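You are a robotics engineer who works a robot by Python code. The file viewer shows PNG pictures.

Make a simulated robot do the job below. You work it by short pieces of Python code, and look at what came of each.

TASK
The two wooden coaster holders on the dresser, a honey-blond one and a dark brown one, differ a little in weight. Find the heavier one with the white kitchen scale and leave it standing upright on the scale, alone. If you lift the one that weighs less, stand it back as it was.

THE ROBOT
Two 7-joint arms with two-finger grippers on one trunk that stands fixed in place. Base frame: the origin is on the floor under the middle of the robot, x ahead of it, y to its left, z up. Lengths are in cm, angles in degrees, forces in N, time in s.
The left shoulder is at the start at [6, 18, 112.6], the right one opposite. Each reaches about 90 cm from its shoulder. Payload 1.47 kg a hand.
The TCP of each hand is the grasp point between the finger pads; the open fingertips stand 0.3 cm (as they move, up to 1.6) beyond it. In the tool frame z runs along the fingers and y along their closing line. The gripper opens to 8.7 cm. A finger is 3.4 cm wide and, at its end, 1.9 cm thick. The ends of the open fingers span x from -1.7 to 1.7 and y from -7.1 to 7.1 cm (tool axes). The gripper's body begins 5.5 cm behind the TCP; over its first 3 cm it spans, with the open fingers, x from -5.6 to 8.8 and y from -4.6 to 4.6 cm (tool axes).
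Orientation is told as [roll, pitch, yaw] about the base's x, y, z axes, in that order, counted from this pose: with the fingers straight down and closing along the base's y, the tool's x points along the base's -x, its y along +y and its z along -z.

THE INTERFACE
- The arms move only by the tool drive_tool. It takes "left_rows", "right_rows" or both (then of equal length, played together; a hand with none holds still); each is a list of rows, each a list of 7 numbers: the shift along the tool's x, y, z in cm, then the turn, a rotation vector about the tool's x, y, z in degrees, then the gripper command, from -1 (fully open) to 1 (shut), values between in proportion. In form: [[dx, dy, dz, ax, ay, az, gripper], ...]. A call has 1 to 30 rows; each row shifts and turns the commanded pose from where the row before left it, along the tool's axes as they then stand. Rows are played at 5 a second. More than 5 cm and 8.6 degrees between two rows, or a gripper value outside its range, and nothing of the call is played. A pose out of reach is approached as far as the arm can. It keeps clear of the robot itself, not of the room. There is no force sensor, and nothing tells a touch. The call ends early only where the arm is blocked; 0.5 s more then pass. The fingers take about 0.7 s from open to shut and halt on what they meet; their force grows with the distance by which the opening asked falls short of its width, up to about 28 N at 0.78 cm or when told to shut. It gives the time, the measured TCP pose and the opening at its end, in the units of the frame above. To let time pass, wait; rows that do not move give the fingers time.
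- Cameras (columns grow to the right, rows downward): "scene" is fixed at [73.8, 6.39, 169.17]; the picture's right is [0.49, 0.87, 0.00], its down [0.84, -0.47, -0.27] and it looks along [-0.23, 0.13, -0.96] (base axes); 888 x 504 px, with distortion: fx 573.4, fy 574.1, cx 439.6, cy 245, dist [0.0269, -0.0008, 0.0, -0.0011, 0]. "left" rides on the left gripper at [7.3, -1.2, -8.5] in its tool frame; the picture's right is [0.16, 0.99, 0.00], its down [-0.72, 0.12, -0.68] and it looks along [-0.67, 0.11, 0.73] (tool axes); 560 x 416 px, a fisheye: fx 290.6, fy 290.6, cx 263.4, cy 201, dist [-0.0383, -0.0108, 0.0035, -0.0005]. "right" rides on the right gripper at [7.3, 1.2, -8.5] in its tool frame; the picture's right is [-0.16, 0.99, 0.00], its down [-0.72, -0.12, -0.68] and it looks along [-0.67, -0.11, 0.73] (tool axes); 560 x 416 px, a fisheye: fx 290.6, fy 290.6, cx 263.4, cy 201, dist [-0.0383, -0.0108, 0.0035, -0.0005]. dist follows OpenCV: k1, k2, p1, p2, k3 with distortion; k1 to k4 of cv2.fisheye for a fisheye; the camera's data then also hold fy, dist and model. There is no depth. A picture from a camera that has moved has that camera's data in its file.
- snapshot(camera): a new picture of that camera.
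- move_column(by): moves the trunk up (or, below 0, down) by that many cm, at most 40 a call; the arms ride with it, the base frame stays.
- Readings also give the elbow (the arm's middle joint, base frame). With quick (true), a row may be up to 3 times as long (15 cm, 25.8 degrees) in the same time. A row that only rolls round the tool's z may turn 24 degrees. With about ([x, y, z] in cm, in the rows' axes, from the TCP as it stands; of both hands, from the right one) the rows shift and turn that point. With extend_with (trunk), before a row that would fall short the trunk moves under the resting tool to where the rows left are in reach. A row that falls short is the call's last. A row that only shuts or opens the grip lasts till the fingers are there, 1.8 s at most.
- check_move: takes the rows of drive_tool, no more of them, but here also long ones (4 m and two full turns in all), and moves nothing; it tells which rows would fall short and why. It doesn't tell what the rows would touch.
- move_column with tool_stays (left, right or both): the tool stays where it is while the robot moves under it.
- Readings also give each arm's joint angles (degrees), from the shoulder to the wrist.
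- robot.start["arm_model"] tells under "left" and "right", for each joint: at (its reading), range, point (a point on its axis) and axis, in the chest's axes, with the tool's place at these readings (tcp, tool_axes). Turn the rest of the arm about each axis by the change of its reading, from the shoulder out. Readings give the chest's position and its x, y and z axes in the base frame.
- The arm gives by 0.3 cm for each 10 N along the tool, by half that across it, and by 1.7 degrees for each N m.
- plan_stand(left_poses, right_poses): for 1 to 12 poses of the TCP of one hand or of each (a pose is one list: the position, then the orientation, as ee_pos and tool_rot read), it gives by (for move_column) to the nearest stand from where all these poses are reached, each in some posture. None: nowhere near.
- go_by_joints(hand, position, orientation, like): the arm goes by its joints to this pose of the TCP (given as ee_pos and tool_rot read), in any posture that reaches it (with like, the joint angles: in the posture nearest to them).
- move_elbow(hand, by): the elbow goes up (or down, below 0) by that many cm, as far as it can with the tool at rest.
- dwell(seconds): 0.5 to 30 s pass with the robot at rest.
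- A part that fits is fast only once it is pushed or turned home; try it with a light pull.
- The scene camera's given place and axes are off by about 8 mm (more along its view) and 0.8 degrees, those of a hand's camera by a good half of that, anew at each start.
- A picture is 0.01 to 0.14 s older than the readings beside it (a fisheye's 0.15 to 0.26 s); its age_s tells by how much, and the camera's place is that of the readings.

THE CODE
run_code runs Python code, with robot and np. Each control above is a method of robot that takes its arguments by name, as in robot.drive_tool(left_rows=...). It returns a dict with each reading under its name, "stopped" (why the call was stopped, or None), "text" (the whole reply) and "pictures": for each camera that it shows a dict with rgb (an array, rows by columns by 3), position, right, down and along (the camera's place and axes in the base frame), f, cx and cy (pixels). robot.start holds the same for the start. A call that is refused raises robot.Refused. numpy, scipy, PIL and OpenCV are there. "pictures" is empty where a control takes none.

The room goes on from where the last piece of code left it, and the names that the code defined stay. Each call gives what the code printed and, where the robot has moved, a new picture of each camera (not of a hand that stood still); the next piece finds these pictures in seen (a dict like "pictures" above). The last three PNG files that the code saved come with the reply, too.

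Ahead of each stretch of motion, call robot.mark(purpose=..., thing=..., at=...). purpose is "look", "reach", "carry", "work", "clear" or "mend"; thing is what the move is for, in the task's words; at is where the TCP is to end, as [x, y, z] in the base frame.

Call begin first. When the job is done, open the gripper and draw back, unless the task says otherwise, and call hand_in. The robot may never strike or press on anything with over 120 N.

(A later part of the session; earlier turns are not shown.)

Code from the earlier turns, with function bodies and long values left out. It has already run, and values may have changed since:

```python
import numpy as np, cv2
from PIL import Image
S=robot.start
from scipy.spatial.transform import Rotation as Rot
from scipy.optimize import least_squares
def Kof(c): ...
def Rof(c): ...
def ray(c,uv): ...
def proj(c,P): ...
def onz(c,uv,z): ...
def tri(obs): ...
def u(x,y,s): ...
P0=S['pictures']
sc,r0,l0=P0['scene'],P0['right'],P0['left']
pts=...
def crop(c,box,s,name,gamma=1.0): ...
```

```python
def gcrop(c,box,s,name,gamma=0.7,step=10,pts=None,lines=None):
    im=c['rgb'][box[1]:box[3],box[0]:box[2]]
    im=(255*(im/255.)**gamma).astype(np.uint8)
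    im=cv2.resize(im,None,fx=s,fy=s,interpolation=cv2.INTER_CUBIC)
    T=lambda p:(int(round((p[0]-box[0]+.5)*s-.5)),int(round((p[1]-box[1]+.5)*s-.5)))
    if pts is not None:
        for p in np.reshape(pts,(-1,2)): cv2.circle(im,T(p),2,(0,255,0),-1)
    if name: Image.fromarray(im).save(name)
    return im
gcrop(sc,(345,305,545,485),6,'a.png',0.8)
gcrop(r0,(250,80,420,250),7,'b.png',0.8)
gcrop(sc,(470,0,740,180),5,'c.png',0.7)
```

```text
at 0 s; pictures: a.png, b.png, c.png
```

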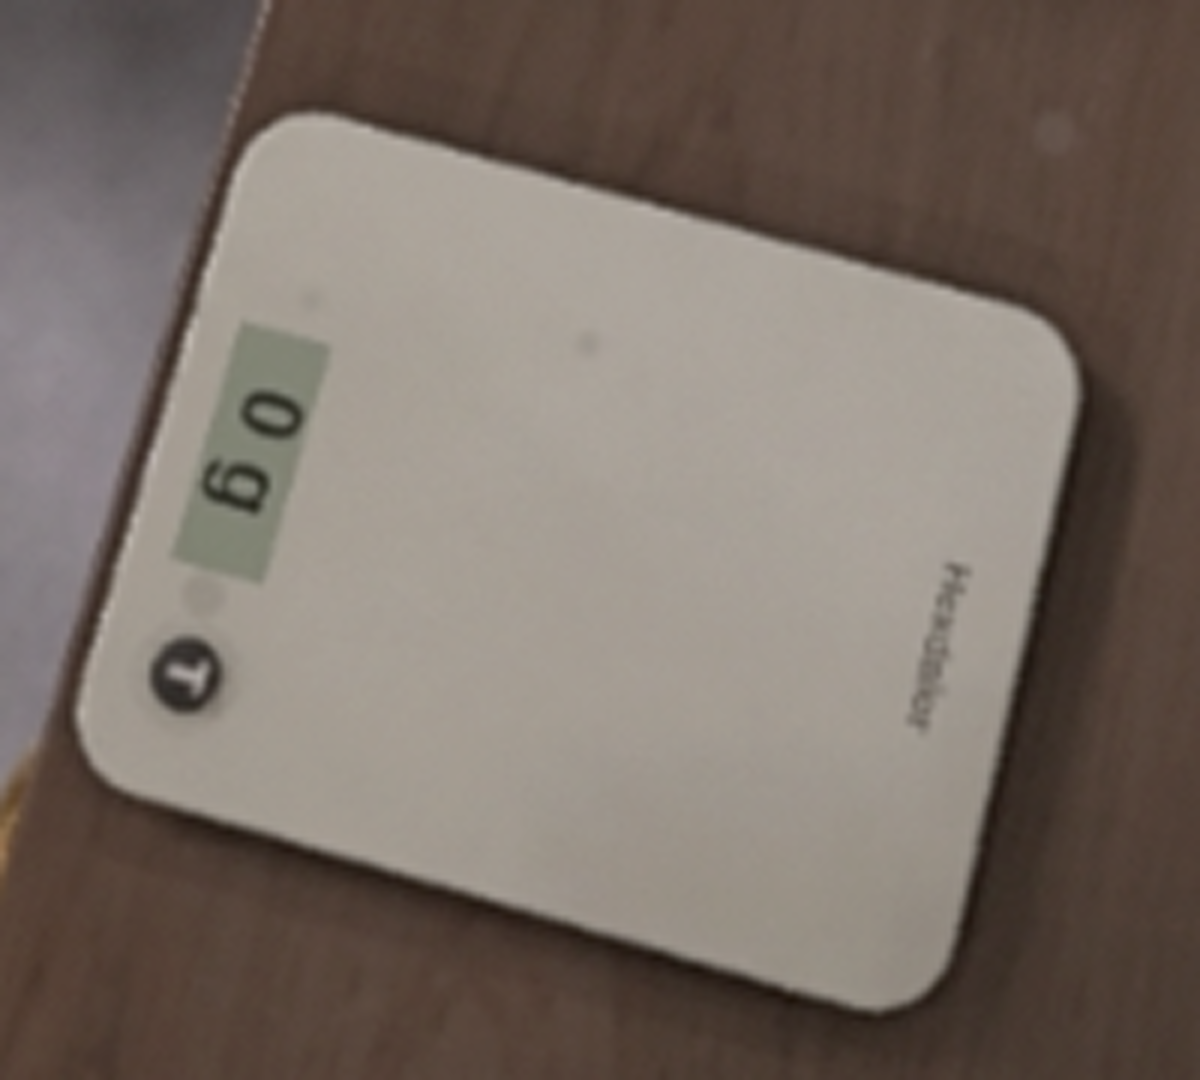

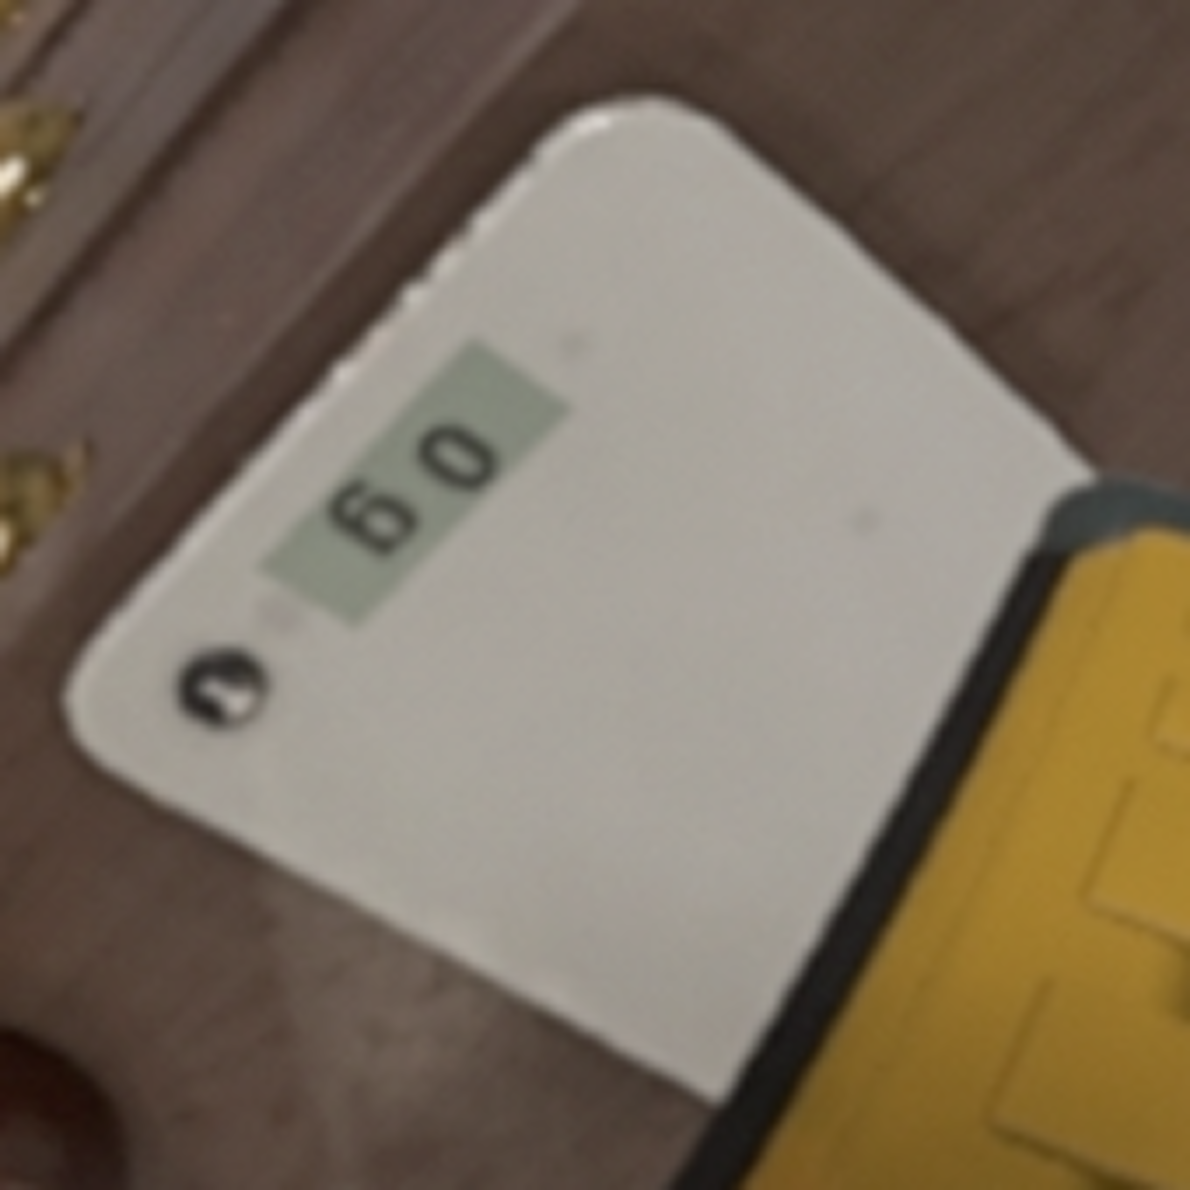

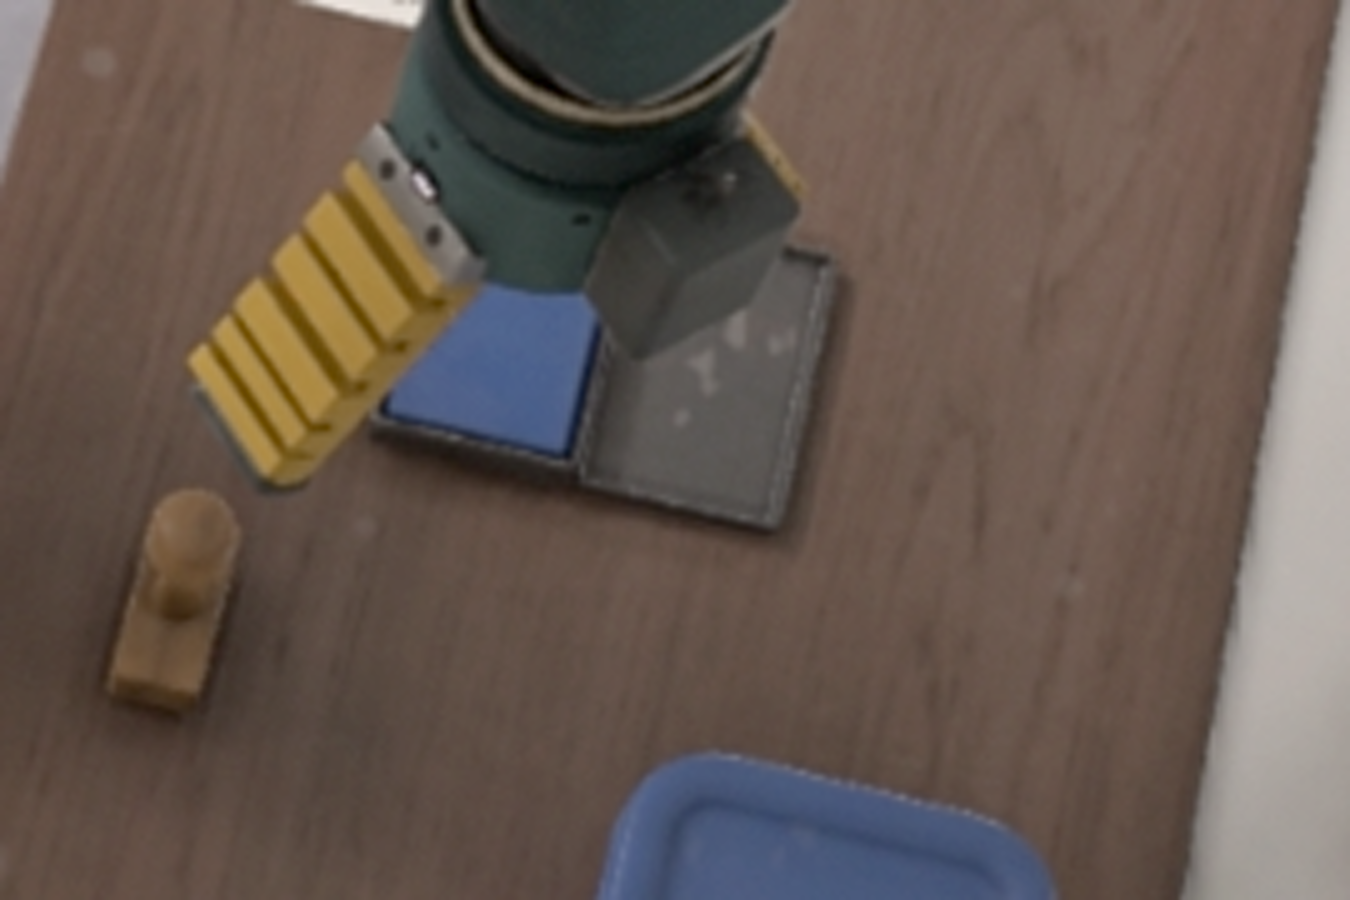

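```python
R0=np.diag([-1.,1,-1])
def Rt(rpy): return Rot.from_euler('xyz',rpy,degrees=True).as_matrix()@R0
def rpy_of(R): return Rot.from_matrix(R@R0).as_euler('xyz',degrees=True)
def cu(x,y,box,s): return u(x,y,s)+np.array(box[:2])
views={'sc':('scene',sc),'r0':('right',r0),'l0':('left',l0)}
OBS={}  # name -> list (view, uv)
KIND={}
def add(n,kind,*o):
    KIND[n]=kind; OBS.setdefault(n,[]); OBS[n]+=list(o)
A=lambda x,y:('sc',cu(x,y,(345,305),6)); B=lambda x,y:('r0',cu(x,y,(250,80),7)); C=lambda x,y:('sc',cu(x,y,(470,0),5)); Lb=lambda x,y:('l0',cu(x,y,(0,110),8))
s2=lambda x,y:('sc',u(x,y,2)); r3=lambda x,y:('r0',u(x,y,3)); l3=lambda x,y:('l0',u(x,y,3))
add('d1','scale',A(243,321),B(475,338),Lb(316,257))
add('d2','scale',A(332,346),B(573,408),Lb(378,317))
add('d3','scale',A(263,585),B(355,628),Lb(300,455))
add('d4','scale',A(169,557),B(257,570),Lb(243,400))
add('T','free',A(186,676),B(222,687),Lb(247,484))
add('ss1','scale',A(587,344),B(864,520))
add('ss2','scale',A(312,299),B(574,345),Lb(369,270))
add('spot','table',A(1055,133),r3(1342,441),l3(432,511))
add('dark','table',s2(1178,642),r3(1454,497),l3(598,589))
add('s2','table',s2(852,412),l3(348,72))
add('s3','table',s2(934,344),l3(540,25))
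add('s4','table',s2(1260,826),l3(570,738))
add('s5','table',C(1075,588),l3(1272,366))
add('ink','free',C(568,455),l3(1137,68))
add('ink2','free',C(682,417),l3(1219,106))
add('ink3','free',C(775,528),l3(1197,212))
# finger marks: (name, view, hand, pose, signs, uv)
pose0={h:(np.array(S[h+'_ee_pos']),Rt(S[h+'_tool_rot'])) for h in('left','right')}
FO=[]
for n,rn,rf,ln,lf in [('f1',(1366,519),(233,665),(131,470),(1380,615)),('f3',(1216,623),(341,724),(267,574),(1268,680)),('f4',(1176,718),(370,793),(299,677),(1240,762)),('f5',(1125,829),(403,882),(342,793),(1201,860))]:
    FO+=[(n,'r0','right',(1,1),u(*rn,3)),(n,'r0','right',(1,-1),u(*rf,3)),(n,'l0','left',(1,-1),u(*ln,3)),(n,'l0','left',(1,1),u(*lf,3))]
FO+=[('f1','sc','left',(1,-1),C(188,362)[1]),('f1','sc','left',(-1,-1),C(272,482)[1])]
for sg,p in [((1,1),(975,175)),((-1,1),(1067,345)),((1,-1),(153,620)),((-1,-1),(243,802))]: FO.append(('f1','sc','right',sg,cu(*p,(200,230),7)))
CAL={k:np.zeros(6) for k in('scene','left','right')}
def corr(c,x):
    R=Rof(c); d={k:v for k,v in c.items()}
    d['position']=c['position']+R@x[:3]; R2=R@Rot.from_rotvec(np.radians(x[3:])).as_matrix()
    d['right'],d['down'],d['along']=R2.T; return d
def BA(verbose=True):
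    global CAL,ZT,ZS,PT
    names=list(OBS); fn=['f1','f3','f4','f5']; vn=[v for v in views if v!='sc']
    x0=[0]*18+[81,83]
    for n in names: x0+=list(tri([(views[v][1],p) for v,p in OBS[n]])[0])
    x0+=[1.7,7,-.5,1.7,6,-2,1.7,6,-3,1.7,6,-4]+[0]*6*len(vn)
    x0=np.array(x0,float); o=20+3*len(names)
    def f(x,rep=False):
        cal={'scene':x[:6],'left':x[6:12],'right':x[12:18]}
        ev={v:x[o+12+6*i:o+18+6*i] for i,v in enumerate(vn)}; ev['sc']=np.zeros(6)
        cs={v:corr(c,cal[k]+ev[v]) for v,(k,c) in views.items()}; cf={v:corr(c,cal[k]) for v,(k,c) in views.items()}
        r=[x[:6]/[.5,.5,.8,.5,.5,.5],x[6:12]/.3,x[12:18]/.3]+[ev[v]/[.06,.06,.06,.1,.1,.1] for v in vn]
        for i,n in enumerate(names):
            P=x[20+3*i:23+3*i]
            e=[proj(cs[v],P)-p for v,p in OBS[n]]; r+=[q/.5 for q in e]
            if KIND[n]=='table': r.append([(P[2]-x[18])/.02])
            if KIND[n]=='scale': r.append([(P[2]-x[19])/.03])
            if rep: print(n,P,[(v,np.round(q,1).tolist()) for (v,_),q in zip(OBS[n],e) if np.abs(q).max()>.8])
        F={n:x[o+3*i:o+3*i+3] for i,n in enumerate(fn)}
        for n in fn: r.append([(F[n][0]-1.7)/.1])
        for n,v,h,sg,p in FO:
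            t,R=pose0[h]; e=proj(cf[v],t+R@(F[n]*[sg[0],sg[1],1]))-p; r.append(e/1.2)
            if rep and np.abs(e).max()>1.5: print(n,v,sg,e)
        if rep: print(F)
        return np.concatenate(r)
    s=least_squares(f,x0,loss='soft_l1',f_scale=2); x=s.x
    sd=np.sqrt(np.diag(np.linalg.inv(s.jac.T@s.jac)))
    if verbose: f(x,True)
    CAL={'scene':x[:6],'left':x[6:12],'right':x[12:18]}; ZT,ZS=x[18:20]; PT={n:x[20+3*i:23+3*i] for i,n in enumerate(names)}
    print(CAL,'ZT',ZT,'ZS',ZS,'sd',sd[:20],'cost',s.cost)
BA()
cam=lambda v:corr(views[v][1],CAL[views[v][0]])
```

```text
d1 [64.99  1.46 82.06] []
d2 [66.6   3.09 82.07] []
d3 [70.8  -1.14 82.07] []
d4 [69.17 -2.79 82.07] []
T [71.8  -3.74 82.07] []
ss1 [69.69  8.68 82.06] []
ss2 [65.34  3.18 82.06] []
spot [70.89 21.97 80.18] []
dark [75.33 31.76 80.19] []
s2 [46.29 18.74 80.19] []
s3 [44.43 27.69 80.18] []
s4 [89.83 29.58 80.18] []
s5 [54.18 65.04 80.19] []
ink [41.81 52.08 81.44] []
ink2 [42.15 56.87 80.35] []
ink3 [47.46 57.04 80.98] []
{'f1': array([ 1.71,  7.44, -1.73]), 'f3': array([ 1.72,  4.78, -3.06]), 'f4': array([ 1.69,  3.99, -4.11]), 'f5': array([ 1.68,  3.24, -5.12])}
{'scene': array([-0.03,  0.  , -0.96, -0.71, -0.17,  0.35]), 'left': array([ 0.25,  0.12,  0.72, -0.07,  0.1 ,  0.27]), 'right': array([ 0.22, -0.31, -0.68,  0.11,  0.03,  0.34])} ZT 80.18504673940474 ZS 82.06553919600682 sd [0.25 0.27 0.31 0.21 0.19 0.12 0.03 0.19 0.22 0.17 0.16 0.11 0.04 0.19
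 0.22 0.22 0.17 0.13 0.33 0.34] cost 17.121996759930283
at 0 s; pictures: none, as the robot has not moved
```

```python
def circ(cx,cy,z,r,n=360):
    a=np.radians(np.arange(n)*360/n); return np.c_[cx+r*np.cos(a),cy+r*np.sin(a),np.full(n,z)]
def cres(v,uvs,cx,cy,z,r):
    c=cam(v); P=np.atleast_2d(onz(c,uvs,z)); out=[]
    for p,uv in zip(P,uvs):
        d=p[:2]-[cx,cy]; a=np.arctan2(d[1],d[0]); q=proj(c,[[cx+r*np.cos(a+e),cy+r*np.sin(a+e),z] for e in(0,.01)])
        t=q[1]-q[0]; t/=np.linalg.norm(t); w=uv-q[0]; out.append(t[0]*w[1]-t[1]*w[0])
    return np.array(out)
M=lambda L,b,s:np.array([cu(x,y,b,s) for x,y in L])
H={'in':[('sc',M([(480,180),(650,232),(760,355),(783,470),(750,600),(650,715),(500,757),(360,725),(330,212)],(445,195),10)),
('l0',M([(410,247),(560,290),(680,410),(718,550),(680,690),(570,780),(440,800),(290,760),(185,660),(300,268)],(95,55),9)),
('r0',M([(555,248),(660,285),(735,380),(758,510),(725,665),(630,785),(515,832),(410,785),(355,690),(470,275)],(430,20),9))],
'out':[('sc',M([(480,128),(680,190),(800,340),(838,470),(300,178),(185,300)],(445,195),10)),
('l0',M([(440,848),(250,795),(140,660),(620,815),(730,710),(195,270)],(95,55),9)),
('r0',M([(510,885),(650,815),(750,690),(790,510),(750,340),(660,235),(390,840)],(430,20),9))]}
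def fitrim(H,x0):
    f=lambda x:np.concatenate([cres(v,p,x[0],x[1],x[2],x[3 if k=='in' else 4]) for k in H for v,p in H[k]])
    s=least_squares(f,x0,loss='soft_l1',f_scale=.5); print(s.x,'rms',np.std(f(s.x))); return s.x
hx=fitrim(H,[58,24,85,4.4,5.2])
for v,p in [('r0',M([(370,110),(200,200),(130,420),(175,620)],(430,20),9)),('l0',M([(520,95),(700,165),(810,320),(830,450)],(95,55),9))]:
    print('base r',np.linalg.norm(onz(cam(v),p,ZT+.3)[:,:2]-hx[:2],axis=1))
az=lambda p,c:np.degrees(np.arctan2(p[1]-c[1],p[0]-c[0]))
for p in [(400,290),(305,570)]: print('notch',az(onz(cam('r0'),cu(*p,(430,20),9),hx[2]),hx))
D={'in':[('r0',M([(350,460),(480,450),(600,478),(700,535)],(190,205),10)),('l0',M([(100,815),(150,830),(220,895),(265,970)],(0,110),8))],
'out':[('r0',M([(215,600),(270,690),(380,742),(500,755),(620,745),(790,600)],(190,205),10)),('l0',M([(65,850),(110,940),(180,995),(250,1015)],(0,110),8))]}
dx=fitrim(D,[86,-13,85,3.9,4.5])
for v,p in [('r0',M([(330,235),(480,203),(640,235),(750,320)],(190,205),10)),('l0',M([(180,688),(260,725),(330,800)],(0,110),8))]:
    print('base r',np.linalg.norm(onz(cam(v),p,ZT+.1)[:,:2]-dx[:2],axis=1))
for p in [(300,455),(228,555),(660,722),(770,650)]: 
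    q=onz(cam('r0'),cu(*p,(190,205),10),dx[2]);print('slot',az(q,dx),np.linalg.norm(q[:2]-dx[:2]))
# scale outline
g=cv2.cvtColor(sc['rgb'],cv2.COLOR_RGB2GRAY); m=np.zeros_like(g); m[318:480,352:532]=g[318:480,352:532]>125
ct=max(cv2.findContours(m,cv2.RETR_EXTERNAL,cv2.CHAIN_APPROX_NONE)[0],key=cv2.contourArea)[:,0]
print('scale',cv2.minAreaRect(onz(cam('sc'),ct,ZS)[:,:2].astype(np.float32)))
print('front edge',onz(cam('sc'),[u(958,5,2),u(800,550,2),u(660,1000,2)],ZT),'back',onz(cam('sc'),[u(1474,5,2),u(1308,1000,2)],ZT))
print('corner',onz(cam('r0'),u(510,812,3),ZT),onz(cam('l0'),cu(8,935,(0,110),8),ZT))
print('box',tri([(cam('sc'),u(1150,510,2)),(cam('l0'),u(615,545,3))]),onz(cam('sc'),[u(1150,510,2),u(1195,315,2),u(1320,565,2)],87))
a=gcrop(cam('r0'),(190,205,290,295),10,'a.png',0.6,pts=proj(cam('r0'),np.r_[circ(*dx[:3],dx[3],60),circ(*dx[:3],dx[4],60),circ(*dx[:2],ZT,dx[4],60)]))
a=gcrop(cam('l0'),(0,170,80,250),10,'b.png',0.6,pts=proj(cam('l0'),np.r_[circ(*dx[:3],dx[3],60),circ(*dx[:3],dx[4],60),circ(*dx[:2],ZT,dx[4],60)]))
a=gcrop(cam('r0'),(430,20,530,130),9,'c.png',0.6,pts=proj(cam('r0'),np.r_[circ(*hx[:3],hx[3],60),circ(*hx[:3],hx[4],60),circ(*hx[:2],ZT,hx[4],60)]))
```

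```text
[57.87 24.34 84.92  4.55  5.38] rms 0.5695047811978703
base r [5.26 5.36 5.28 5.26]
base r [5.38 5.28 5.19 5.23]
notch -131.71868656350642
notch -82.51658733517847
[ 85.91 -12.56  85.17   3.98   4.78] rms 0.5728255140798598
base r [4.44 4.32 4.29 4.44]
base r [4.4  4.42 4.67]
slot -154.77770984550034 4.7375123599923255
slot -115.45162540666148 4.353310537325048
slot 26.612992020713957 4.5232698438929555
slot 63.474923562367664 4.741287602337491
scale ((73.8553466796875, 6.2147626876831055), (21.82830810546875, 16.814416885375977), 45.203189849853516)
front edge [[ 17.1   45.97  80.19]
 [ 54.37   9.51  80.19]
 [ 78.55 -14.97  80.19]] back [[ 40.22  86.14  80.19]
 [101.39  25.77  80.19]]
corner [ 93.33 -29.43  80.19] [ 97.   -33.21  80.19]
box (array([66.03, 33.44, 87.13]), [array([ 0.5, -0.1]), array([-0.5, -0.3])]) [[65.99 33.41 87.  ]
 [54.57 44.9  87.  ]
 [75.58 41.97 87.  ]]
at 0 s; pictures: a.png, b.png, c.png
```

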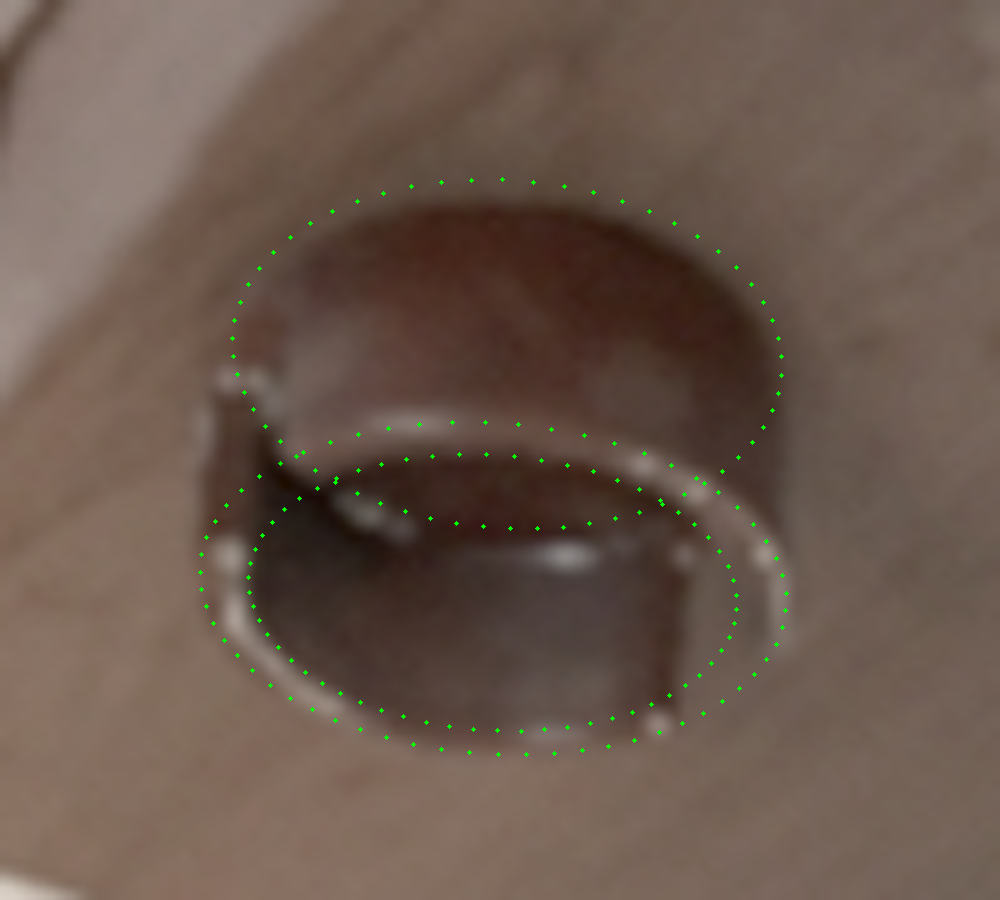

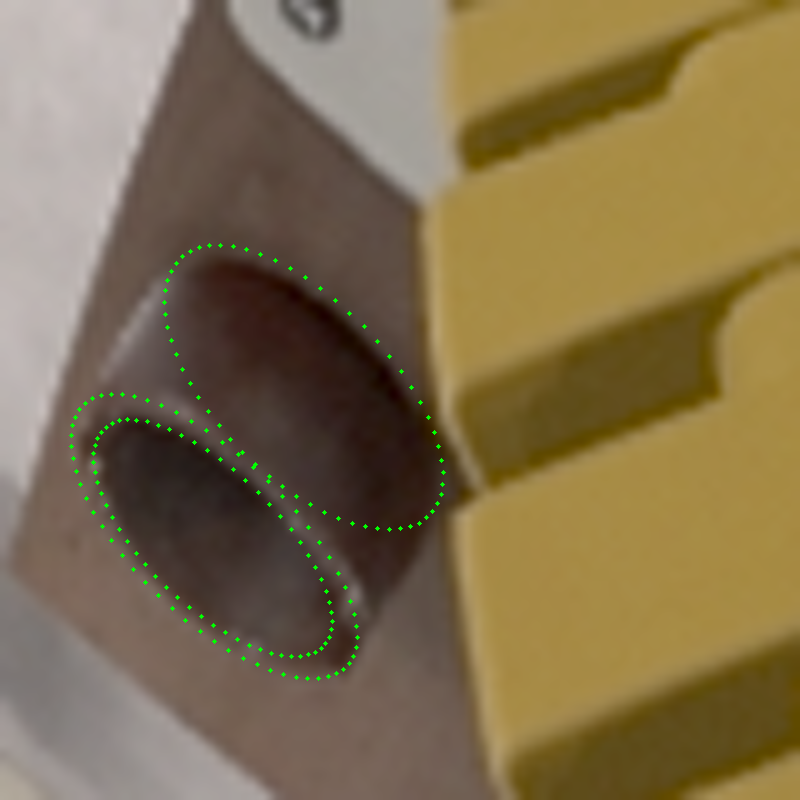

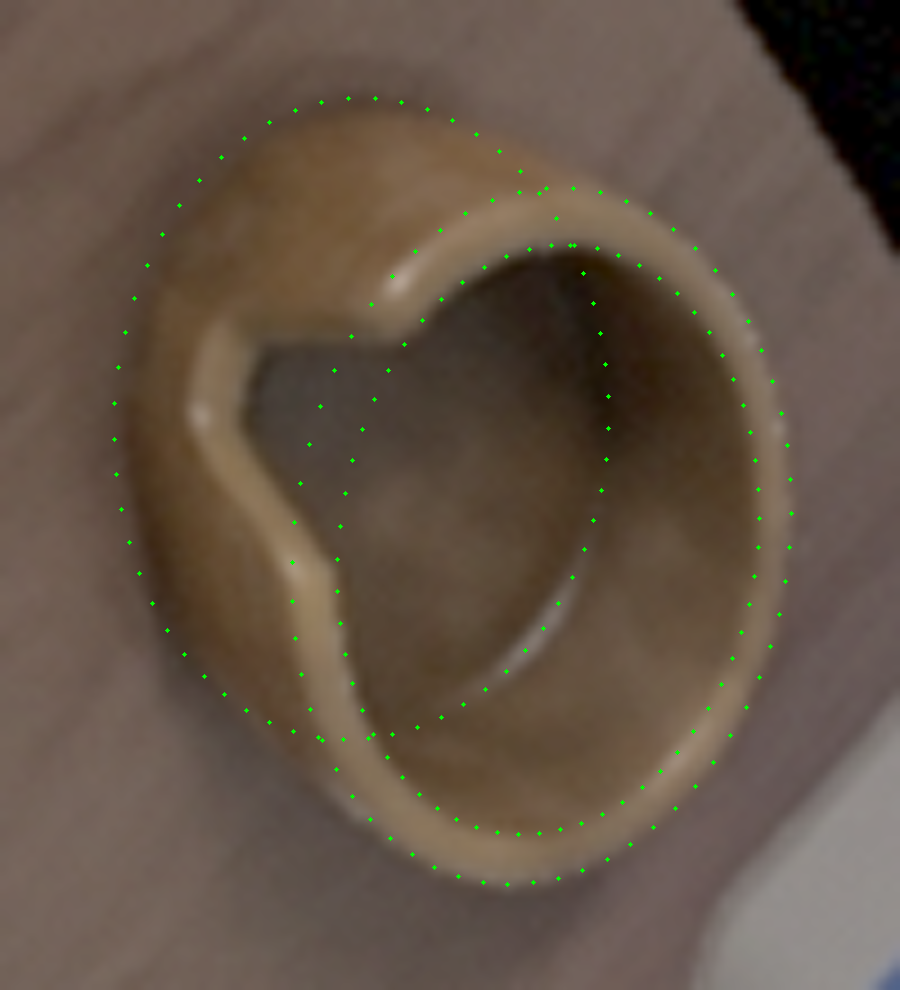

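```python
def intool(v,h,uv,xp,pose=None):
    c=cam(v); t,R=pose or pose0[h]; o=R.T@(c['position']-t); d=R.T@ray(c,uv); return o+d*(xp-o[0])/d[0]
for v,h,L in [('r0','right',[(1195,475),(968,862),(365,582),(548,895)]),('l0','left',[(308,420),(522,835),(1228,527),(1030,870)])]:
    for xp in (1.7,1.3):
        q=np.array([intool(v,h,u(*p,3),xp) for p in L]); print(h,xp,q[:,1:].ravel(),[np.degrees(np.arctan2(abs(q[i,1]-q[i+1,1]),q[i,2]-q[i+1,2])).round(1) for i in(0,2)])
e=lambda a:np.array([np.cos(np.radians(a)),np.sin(np.radians(a)),0])
def grasp(c,z,r,phi,t,roll=0,back=0):
    R=Rot.from_euler('z',phi-90,degrees=True).as_matrix()@Rot.from_euler('x',-roll,degrees=True).as_matrix()@Rot.from_euler('y',-t,degrees=True).as_matrix()@R0
    return np.array([c[0],c[1],z])+r*e(phi)+back*e(phi+90),R
for phi in (115,125,135):
  for t in (28,32,36,40):
    p,R=grasp(dx,83.7,3.9,phi,t,4,-0.4); w=p-19.3*R[:,2]
    print(phi,t,'wrist',w,'d',np.linalg.norm(w-[6.02,-17.95,112.6]).round(1),np.linalg.norm(w-[6.02,-17.95,102.6]).round(1),robot.plan_stand(right_poses=[list(p)+list(rpy_of(R)),list(p+[0,0,6])+list(rpy_of(R))]).get('by'))
for phi in (100,110,120):
    p,R=grasp((74.3,6.7),85.4,4.8,phi,0,3);w=p-19.3*R[:,2]
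    print(phi,w,np.linalg.norm(w-[6.02,17.99,112.6]),robot.plan_stand(left_poses=[list(p)+list(rpy_of(R))]))
```

```text
right 1.7 [ 5.48 -0.54  1.9  -5.25 -5.48 -0.44 -1.66 -5.27] [np.float64(37.3), np.float64(38.3)]
right 1.3 [ 5.74 -0.01  1.92 -5.02 -5.93  0.1  -1.86 -5.05] [np.float64(37.3), np.float64(38.3)]
left 1.7 [-5.52 -0.54 -1.87 -5.23  5.46 -0.4   1.66 -5.2 ] [np.float64(37.9), np.float64(38.4)]
left 1.3 [-5.89  0.07 -1.95 -4.99  5.97  0.22  1.86 -4.96] [np.float64(37.9), np.float64(38.4)]
115 28 wrist [ 75.91 -11.61 100.7 ] d 71.2 70.2 None
115 32 wrist [ 74.87 -12.15 100.03] d 70.2 69.1 None
115 36 wrist [ 73.88 -12.67  99.28] d 69.4 68.2 None
115 40 wrist [ 72.95 -13.17  98.45] d 68.6 67.2 None
125 28 wrist [ 75.9  -13.36 100.7 ] d 71.0 70.1 None
125 32 wrist [ 74.97 -14.07 100.03] d 70.2 69.1 None
125 36 wrist [ 74.09 -14.75  99.28] d 69.4 68.2 None
125 40 wrist [ 73.25 -15.41  98.45] d 68.7 67.4 None
135 28 wrist [ 76.19 -15.09 100.7 ] d 71.2 70.3 None
135 32 wrist [ 75.4  -15.95 100.03] d 70.5 69.5 None
135 36 wrist [ 74.65 -16.77  99.28] d 69.9 68.7 None
135 40 wrist [ 73.94 -17.56  98.45] d 69.4 68.0 None
100 [ 73.29  12.42 104.67] 67.96493779241207 {'stopped': None, 'text': 'by: None', 'by': None, 'pictures': {}}
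110 [ 72.31  12.16 104.67] 67.01910893196899 {'stopped': None, 'text': 'by: -10.0', 'by': -10.0, 'pictures': {}}
120 [ 71.39  11.73 104.67] 66.15043696838063 {'stopped': None, 'text': 'by: 0.0', 'by': 0.0, 'pictures': {}}
at 0 s; pictures: scene
```

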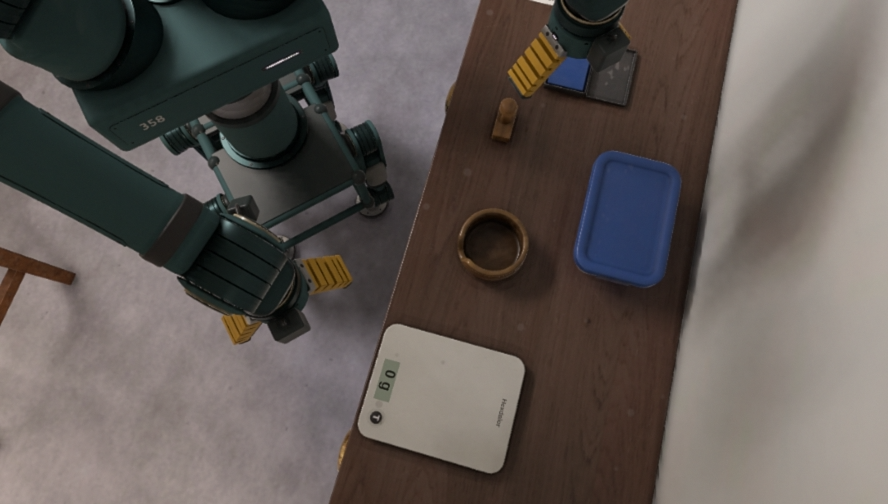

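```python
AM=S['arm_model']
def fk(h,q):
    m=AM[h]; R=np.eye(3); t=np.zeros(3); pts=[]
    for i in range(7):
        p=np.array(m['point'][i]); a=np.array(m['axis'][i]); a/=np.linalg.norm(a); pts.append(R@p+t)
        Ri=Rot.from_rotvec(a*np.radians(q[i]-m['at'][i])).as_matrix(); t=R@(p-Ri@p)+t; R=R@Ri
    return R@np.array(m['tcp'])+t,R@np.array(m['tool_axes']).T,pts
for j4 in (2,10,20,30,40,50):
    q=list(AM['right']['at']); q[3]=j4; _,_,pts=fk('right',q); print(j4,np.linalg.norm(pts[5]-pts[1]))
def row(a,b,g):
    return list(a[1].T@(b[0]-a[0]))+list(Rot.from_matrix(a[1].T@b[1]).as_rotvec(degrees=True))+[g]
for phi,t in [(120,32),(120,36),(120,40),(120,44),(120,48),(110,44),(130,44)]:
    G=grasp(dx,83.7,3.9,phi,t,5,-0.4); pre=(G[0]-6*G[1][:,2],G[1])
    r=robot.check_move(right_rows=[row(pose0['right'],pre,0),row(pre,G,0)])
    print(phi,t,r['text'],'| stand',robot.plan_stand(right_poses=[list(G[0])+list(rpy_of(G[1]))])['by'])
```

```text
2 70.12631986966943
10 70.39403818802138
20 70.24717094004168
30 69.56652605239236
40 68.3573088433074
50 66.6287694849669
120 32 every row is in reach | stand None
120 36 every row is in reach | stand None
120 40 every row is in reach | stand None
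120 44 every row is in reach | stand -10.0
120 48 every row is in reach | stand -10.0
110 44 every row is in reach | stand -10.0
130 44 every row is in reach | stand None
at 0 s; pictures: scene
```

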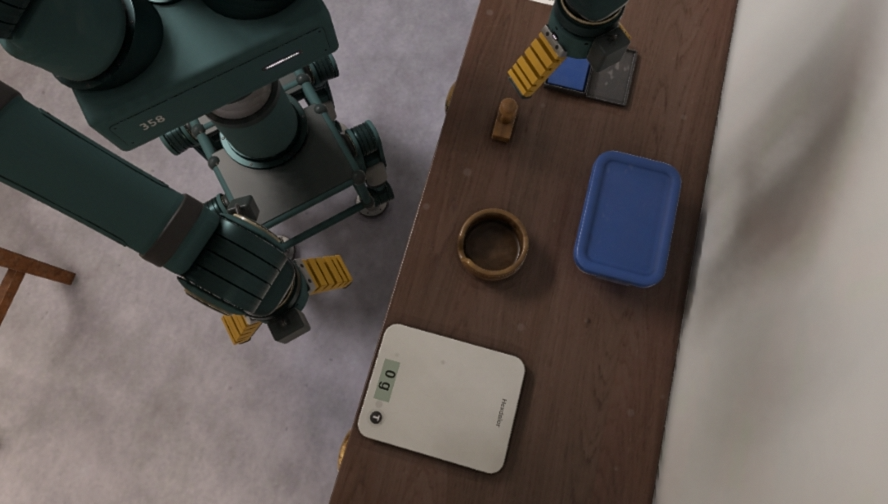

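```python
from scipy.spatial.transform import Slerp
from scipy.ndimage import gaussian_filter1d
def grasp(c,z,r,phi,t,roll=0,back=0):
    R=Rot.from_euler('z',phi-90,degrees=True).as_matrix()@Rot.from_euler('y',-t,degrees=True).as_matrix()@Rot.from_euler('x',-roll,degrees=True).as_matrix()@R0
    return np.array([c[0],c[1],z])+r*e(phi)+back*e(phi+90),R
up=lambda G,d:(G[0]+np.array([0,0,d]),G[1])
def path(W,g0,g1,v=3.5,w=7,blend=1.2,n=None,gspan=(0,.8)):
    # smooth path through the waypoints, eased at both ends
    L=[max(np.linalg.norm(b[0]-a[0]),np.degrees(Rot.from_matrix(a[1].T@b[1]).magnitude())*v/w,1e-3) for a,b in zip(W,W[1:])]
    s=np.r_[0,np.cumsum(L)]; ss=np.linspace(0,s[-1],400)
    rv=np.array([Rot.from_matrix(x[1]@W[0][1].T).as_rotvec() for x in W]); X=np.c_[np.array([x[0] for x in W]),rv]
    Y=np.stack([np.interp(ss,s,X[:,k]) for k in range(6)],1)
    if len(W)>2:
        Z=np.r_[2*Y[0]-Y[:0:-1],Y,2*Y[-1]-Y[-2::-1]]; Y=gaussian_filter1d(Z,blend/ss[1],axis=0)[399:799]
    n=n or max(2,int(np.ceil(s[-1]/v*1.45))); t=np.arange(1,n+1)/n
    tt=np.linspace(0,1,200); vel=np.minimum(1,np.minimum(tt/.25,(1-tt)/.4))+.03; cs=np.cumsum(vel); cs=(cs-cs[0])/(cs[-1]-cs[0])
    q=np.interp(t,tt,cs)*s[-1]; Q=np.stack([np.interp(q,ss,Y[:,k]) for k in range(6)],1)
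    P=[W[0]]+[(x[:3],Rot.from_rotvec(x[3:]).as_matrix()@W[0][1]) for x in Q]
    return [row(a,b,float(g0+(g1-g0)*np.clip((ti-gspan[0])/(gspan[1]-gspan[0]),0,1))) for a,b,ti in zip(P,P[1:],t)]
def meas(r,h): return np.array(r[h+'_ee_pos']),Rt(r[h+'_tool_rot'])
CMD={}
def report(r):
    global last; last=r
    print('stopped',r['stopped'],'t',r['time'],'chest',r['chest position'])
    for h in('left','right'):
        if h+'_ee_pos' in r:
            m=meas(r,h); print(h,m[0],r[h+'_tool_rot'],'w',r[h+'_width'],'q',r[h+'_joint angles'],'elbow',r[h+'_elbow'])
            if h in CMD: print('   err',m[0]-CMD[h][0],Rot.from_matrix(m[1]@CMD[h][1].T).as_rotvec(degrees=True))
robot.mark(purpose='reach',thing='honey-blond coaster holder',at=[47.8,38.2,98.8])
r=robot.move_column(by=-10); report(r)
GH=grasp(hx,83.6,4.8,110,0,4)
CMD={h:meas(r,h) for h in('left','right')}
rows=path([CMD['left'],up(GH,6)],-1,0.2)
chk=robot.check_move(left_rows=rows); print(chk['text'])
if r['stopped'] is None and 'every row' in chk['text']:
    robot.mark(purpose='reach',thing='honey-blond coaster holder',at=list(up(GH,6)[0]))
    r=robot.drive_tool(left_rows=rows); CMD['left']=up(GH,6); report(r)
```

```text
stopped None t 1.8 chest [2.96, 0.06, 102.66]
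left [47.79 38.2  98.77] [-0.1, -0.1, 0.0] w 8.7 q [14.4, 14.5, -4.4, 104.2, -21.6, 56.6, -7.4] elbow [18.25, 33.0, 133.87]
right [55.97 -3.9  93.48] [0.0, 0.0, 0.0] w 8.68 q [-20.7, 39.7, -3.1, 95.0, -21.3, 53.7, 32.1] elbow [30.69, -18.17, 129.79]
every row is in reach
stopped None t 3.4 chest [2.98, 0.05, 102.64]
left [56.28 28.89 89.49] [-3.9, 0.1, 20.2] w 3.7 q [6.3, 32.4, -5.8, 98.0, -17.7, 46.5, 20.8] elbow [28.48, 30.75, 128.58]
   err [ 0.05  0.04 -0.11] [0.06 0.13 0.2 ]
right [55.99 -3.91 93.32] [0.0, 0.0, 0.0] w 8.68 q [-20.6, 39.8, -3.1, 95.0, -21.3, 53.6, 32.1] elbow [30.39, -18.3, 129.87]
   err [ 0.02 -0.01 -0.16] [0. 0. 0.]
at 3 s; pictures: scene, right, left
```

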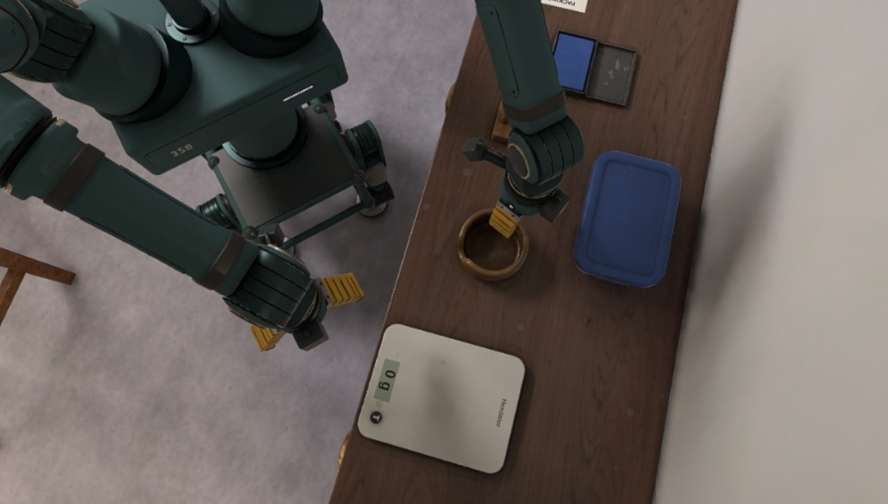

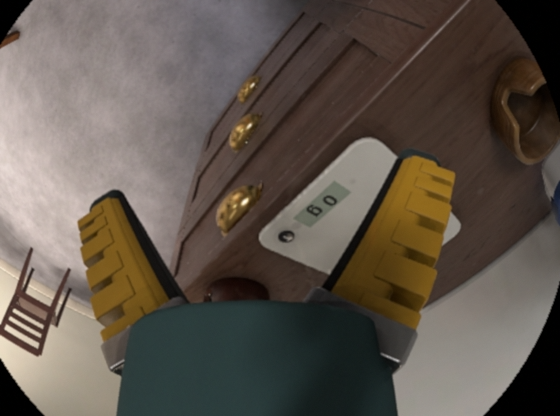

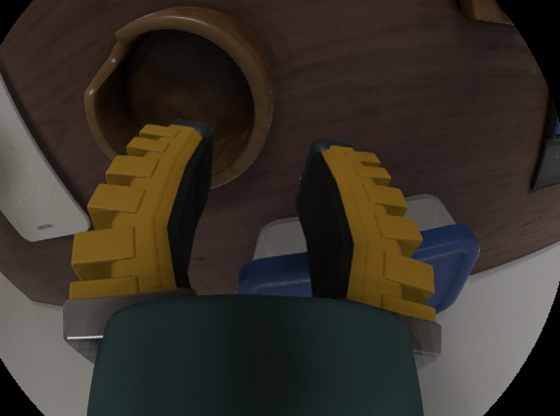

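```python
views['l1']=('left',seen['left']); views['r1']=('right',seen['right']); sc1=seen['scene']
pose1={h:meas(last,h) for h in('left','right')}
c=cam('l1')
gcrop(c,(60,0,400,320),4,'a.png',0.6,pts=proj(c,np.r_[circ(*hx[:3],hx[3],60),circ(*hx[:3],hx[4],60)]))
c=cam('r1')
gcrop(c,(190,40,560,310),4,'b.png',0.7,pts=proj(c,np.array([PT[k] for k in PT if k[:3]!='ink'])))
c=cam('l1')
gcrop(c,(0,0,560,416),3,'c.png',0.6,pts=proj(c,np.array([PT[k] for k in PT])))
```

```text
at 3 s; pictures: a.png, b.png, c.png
```

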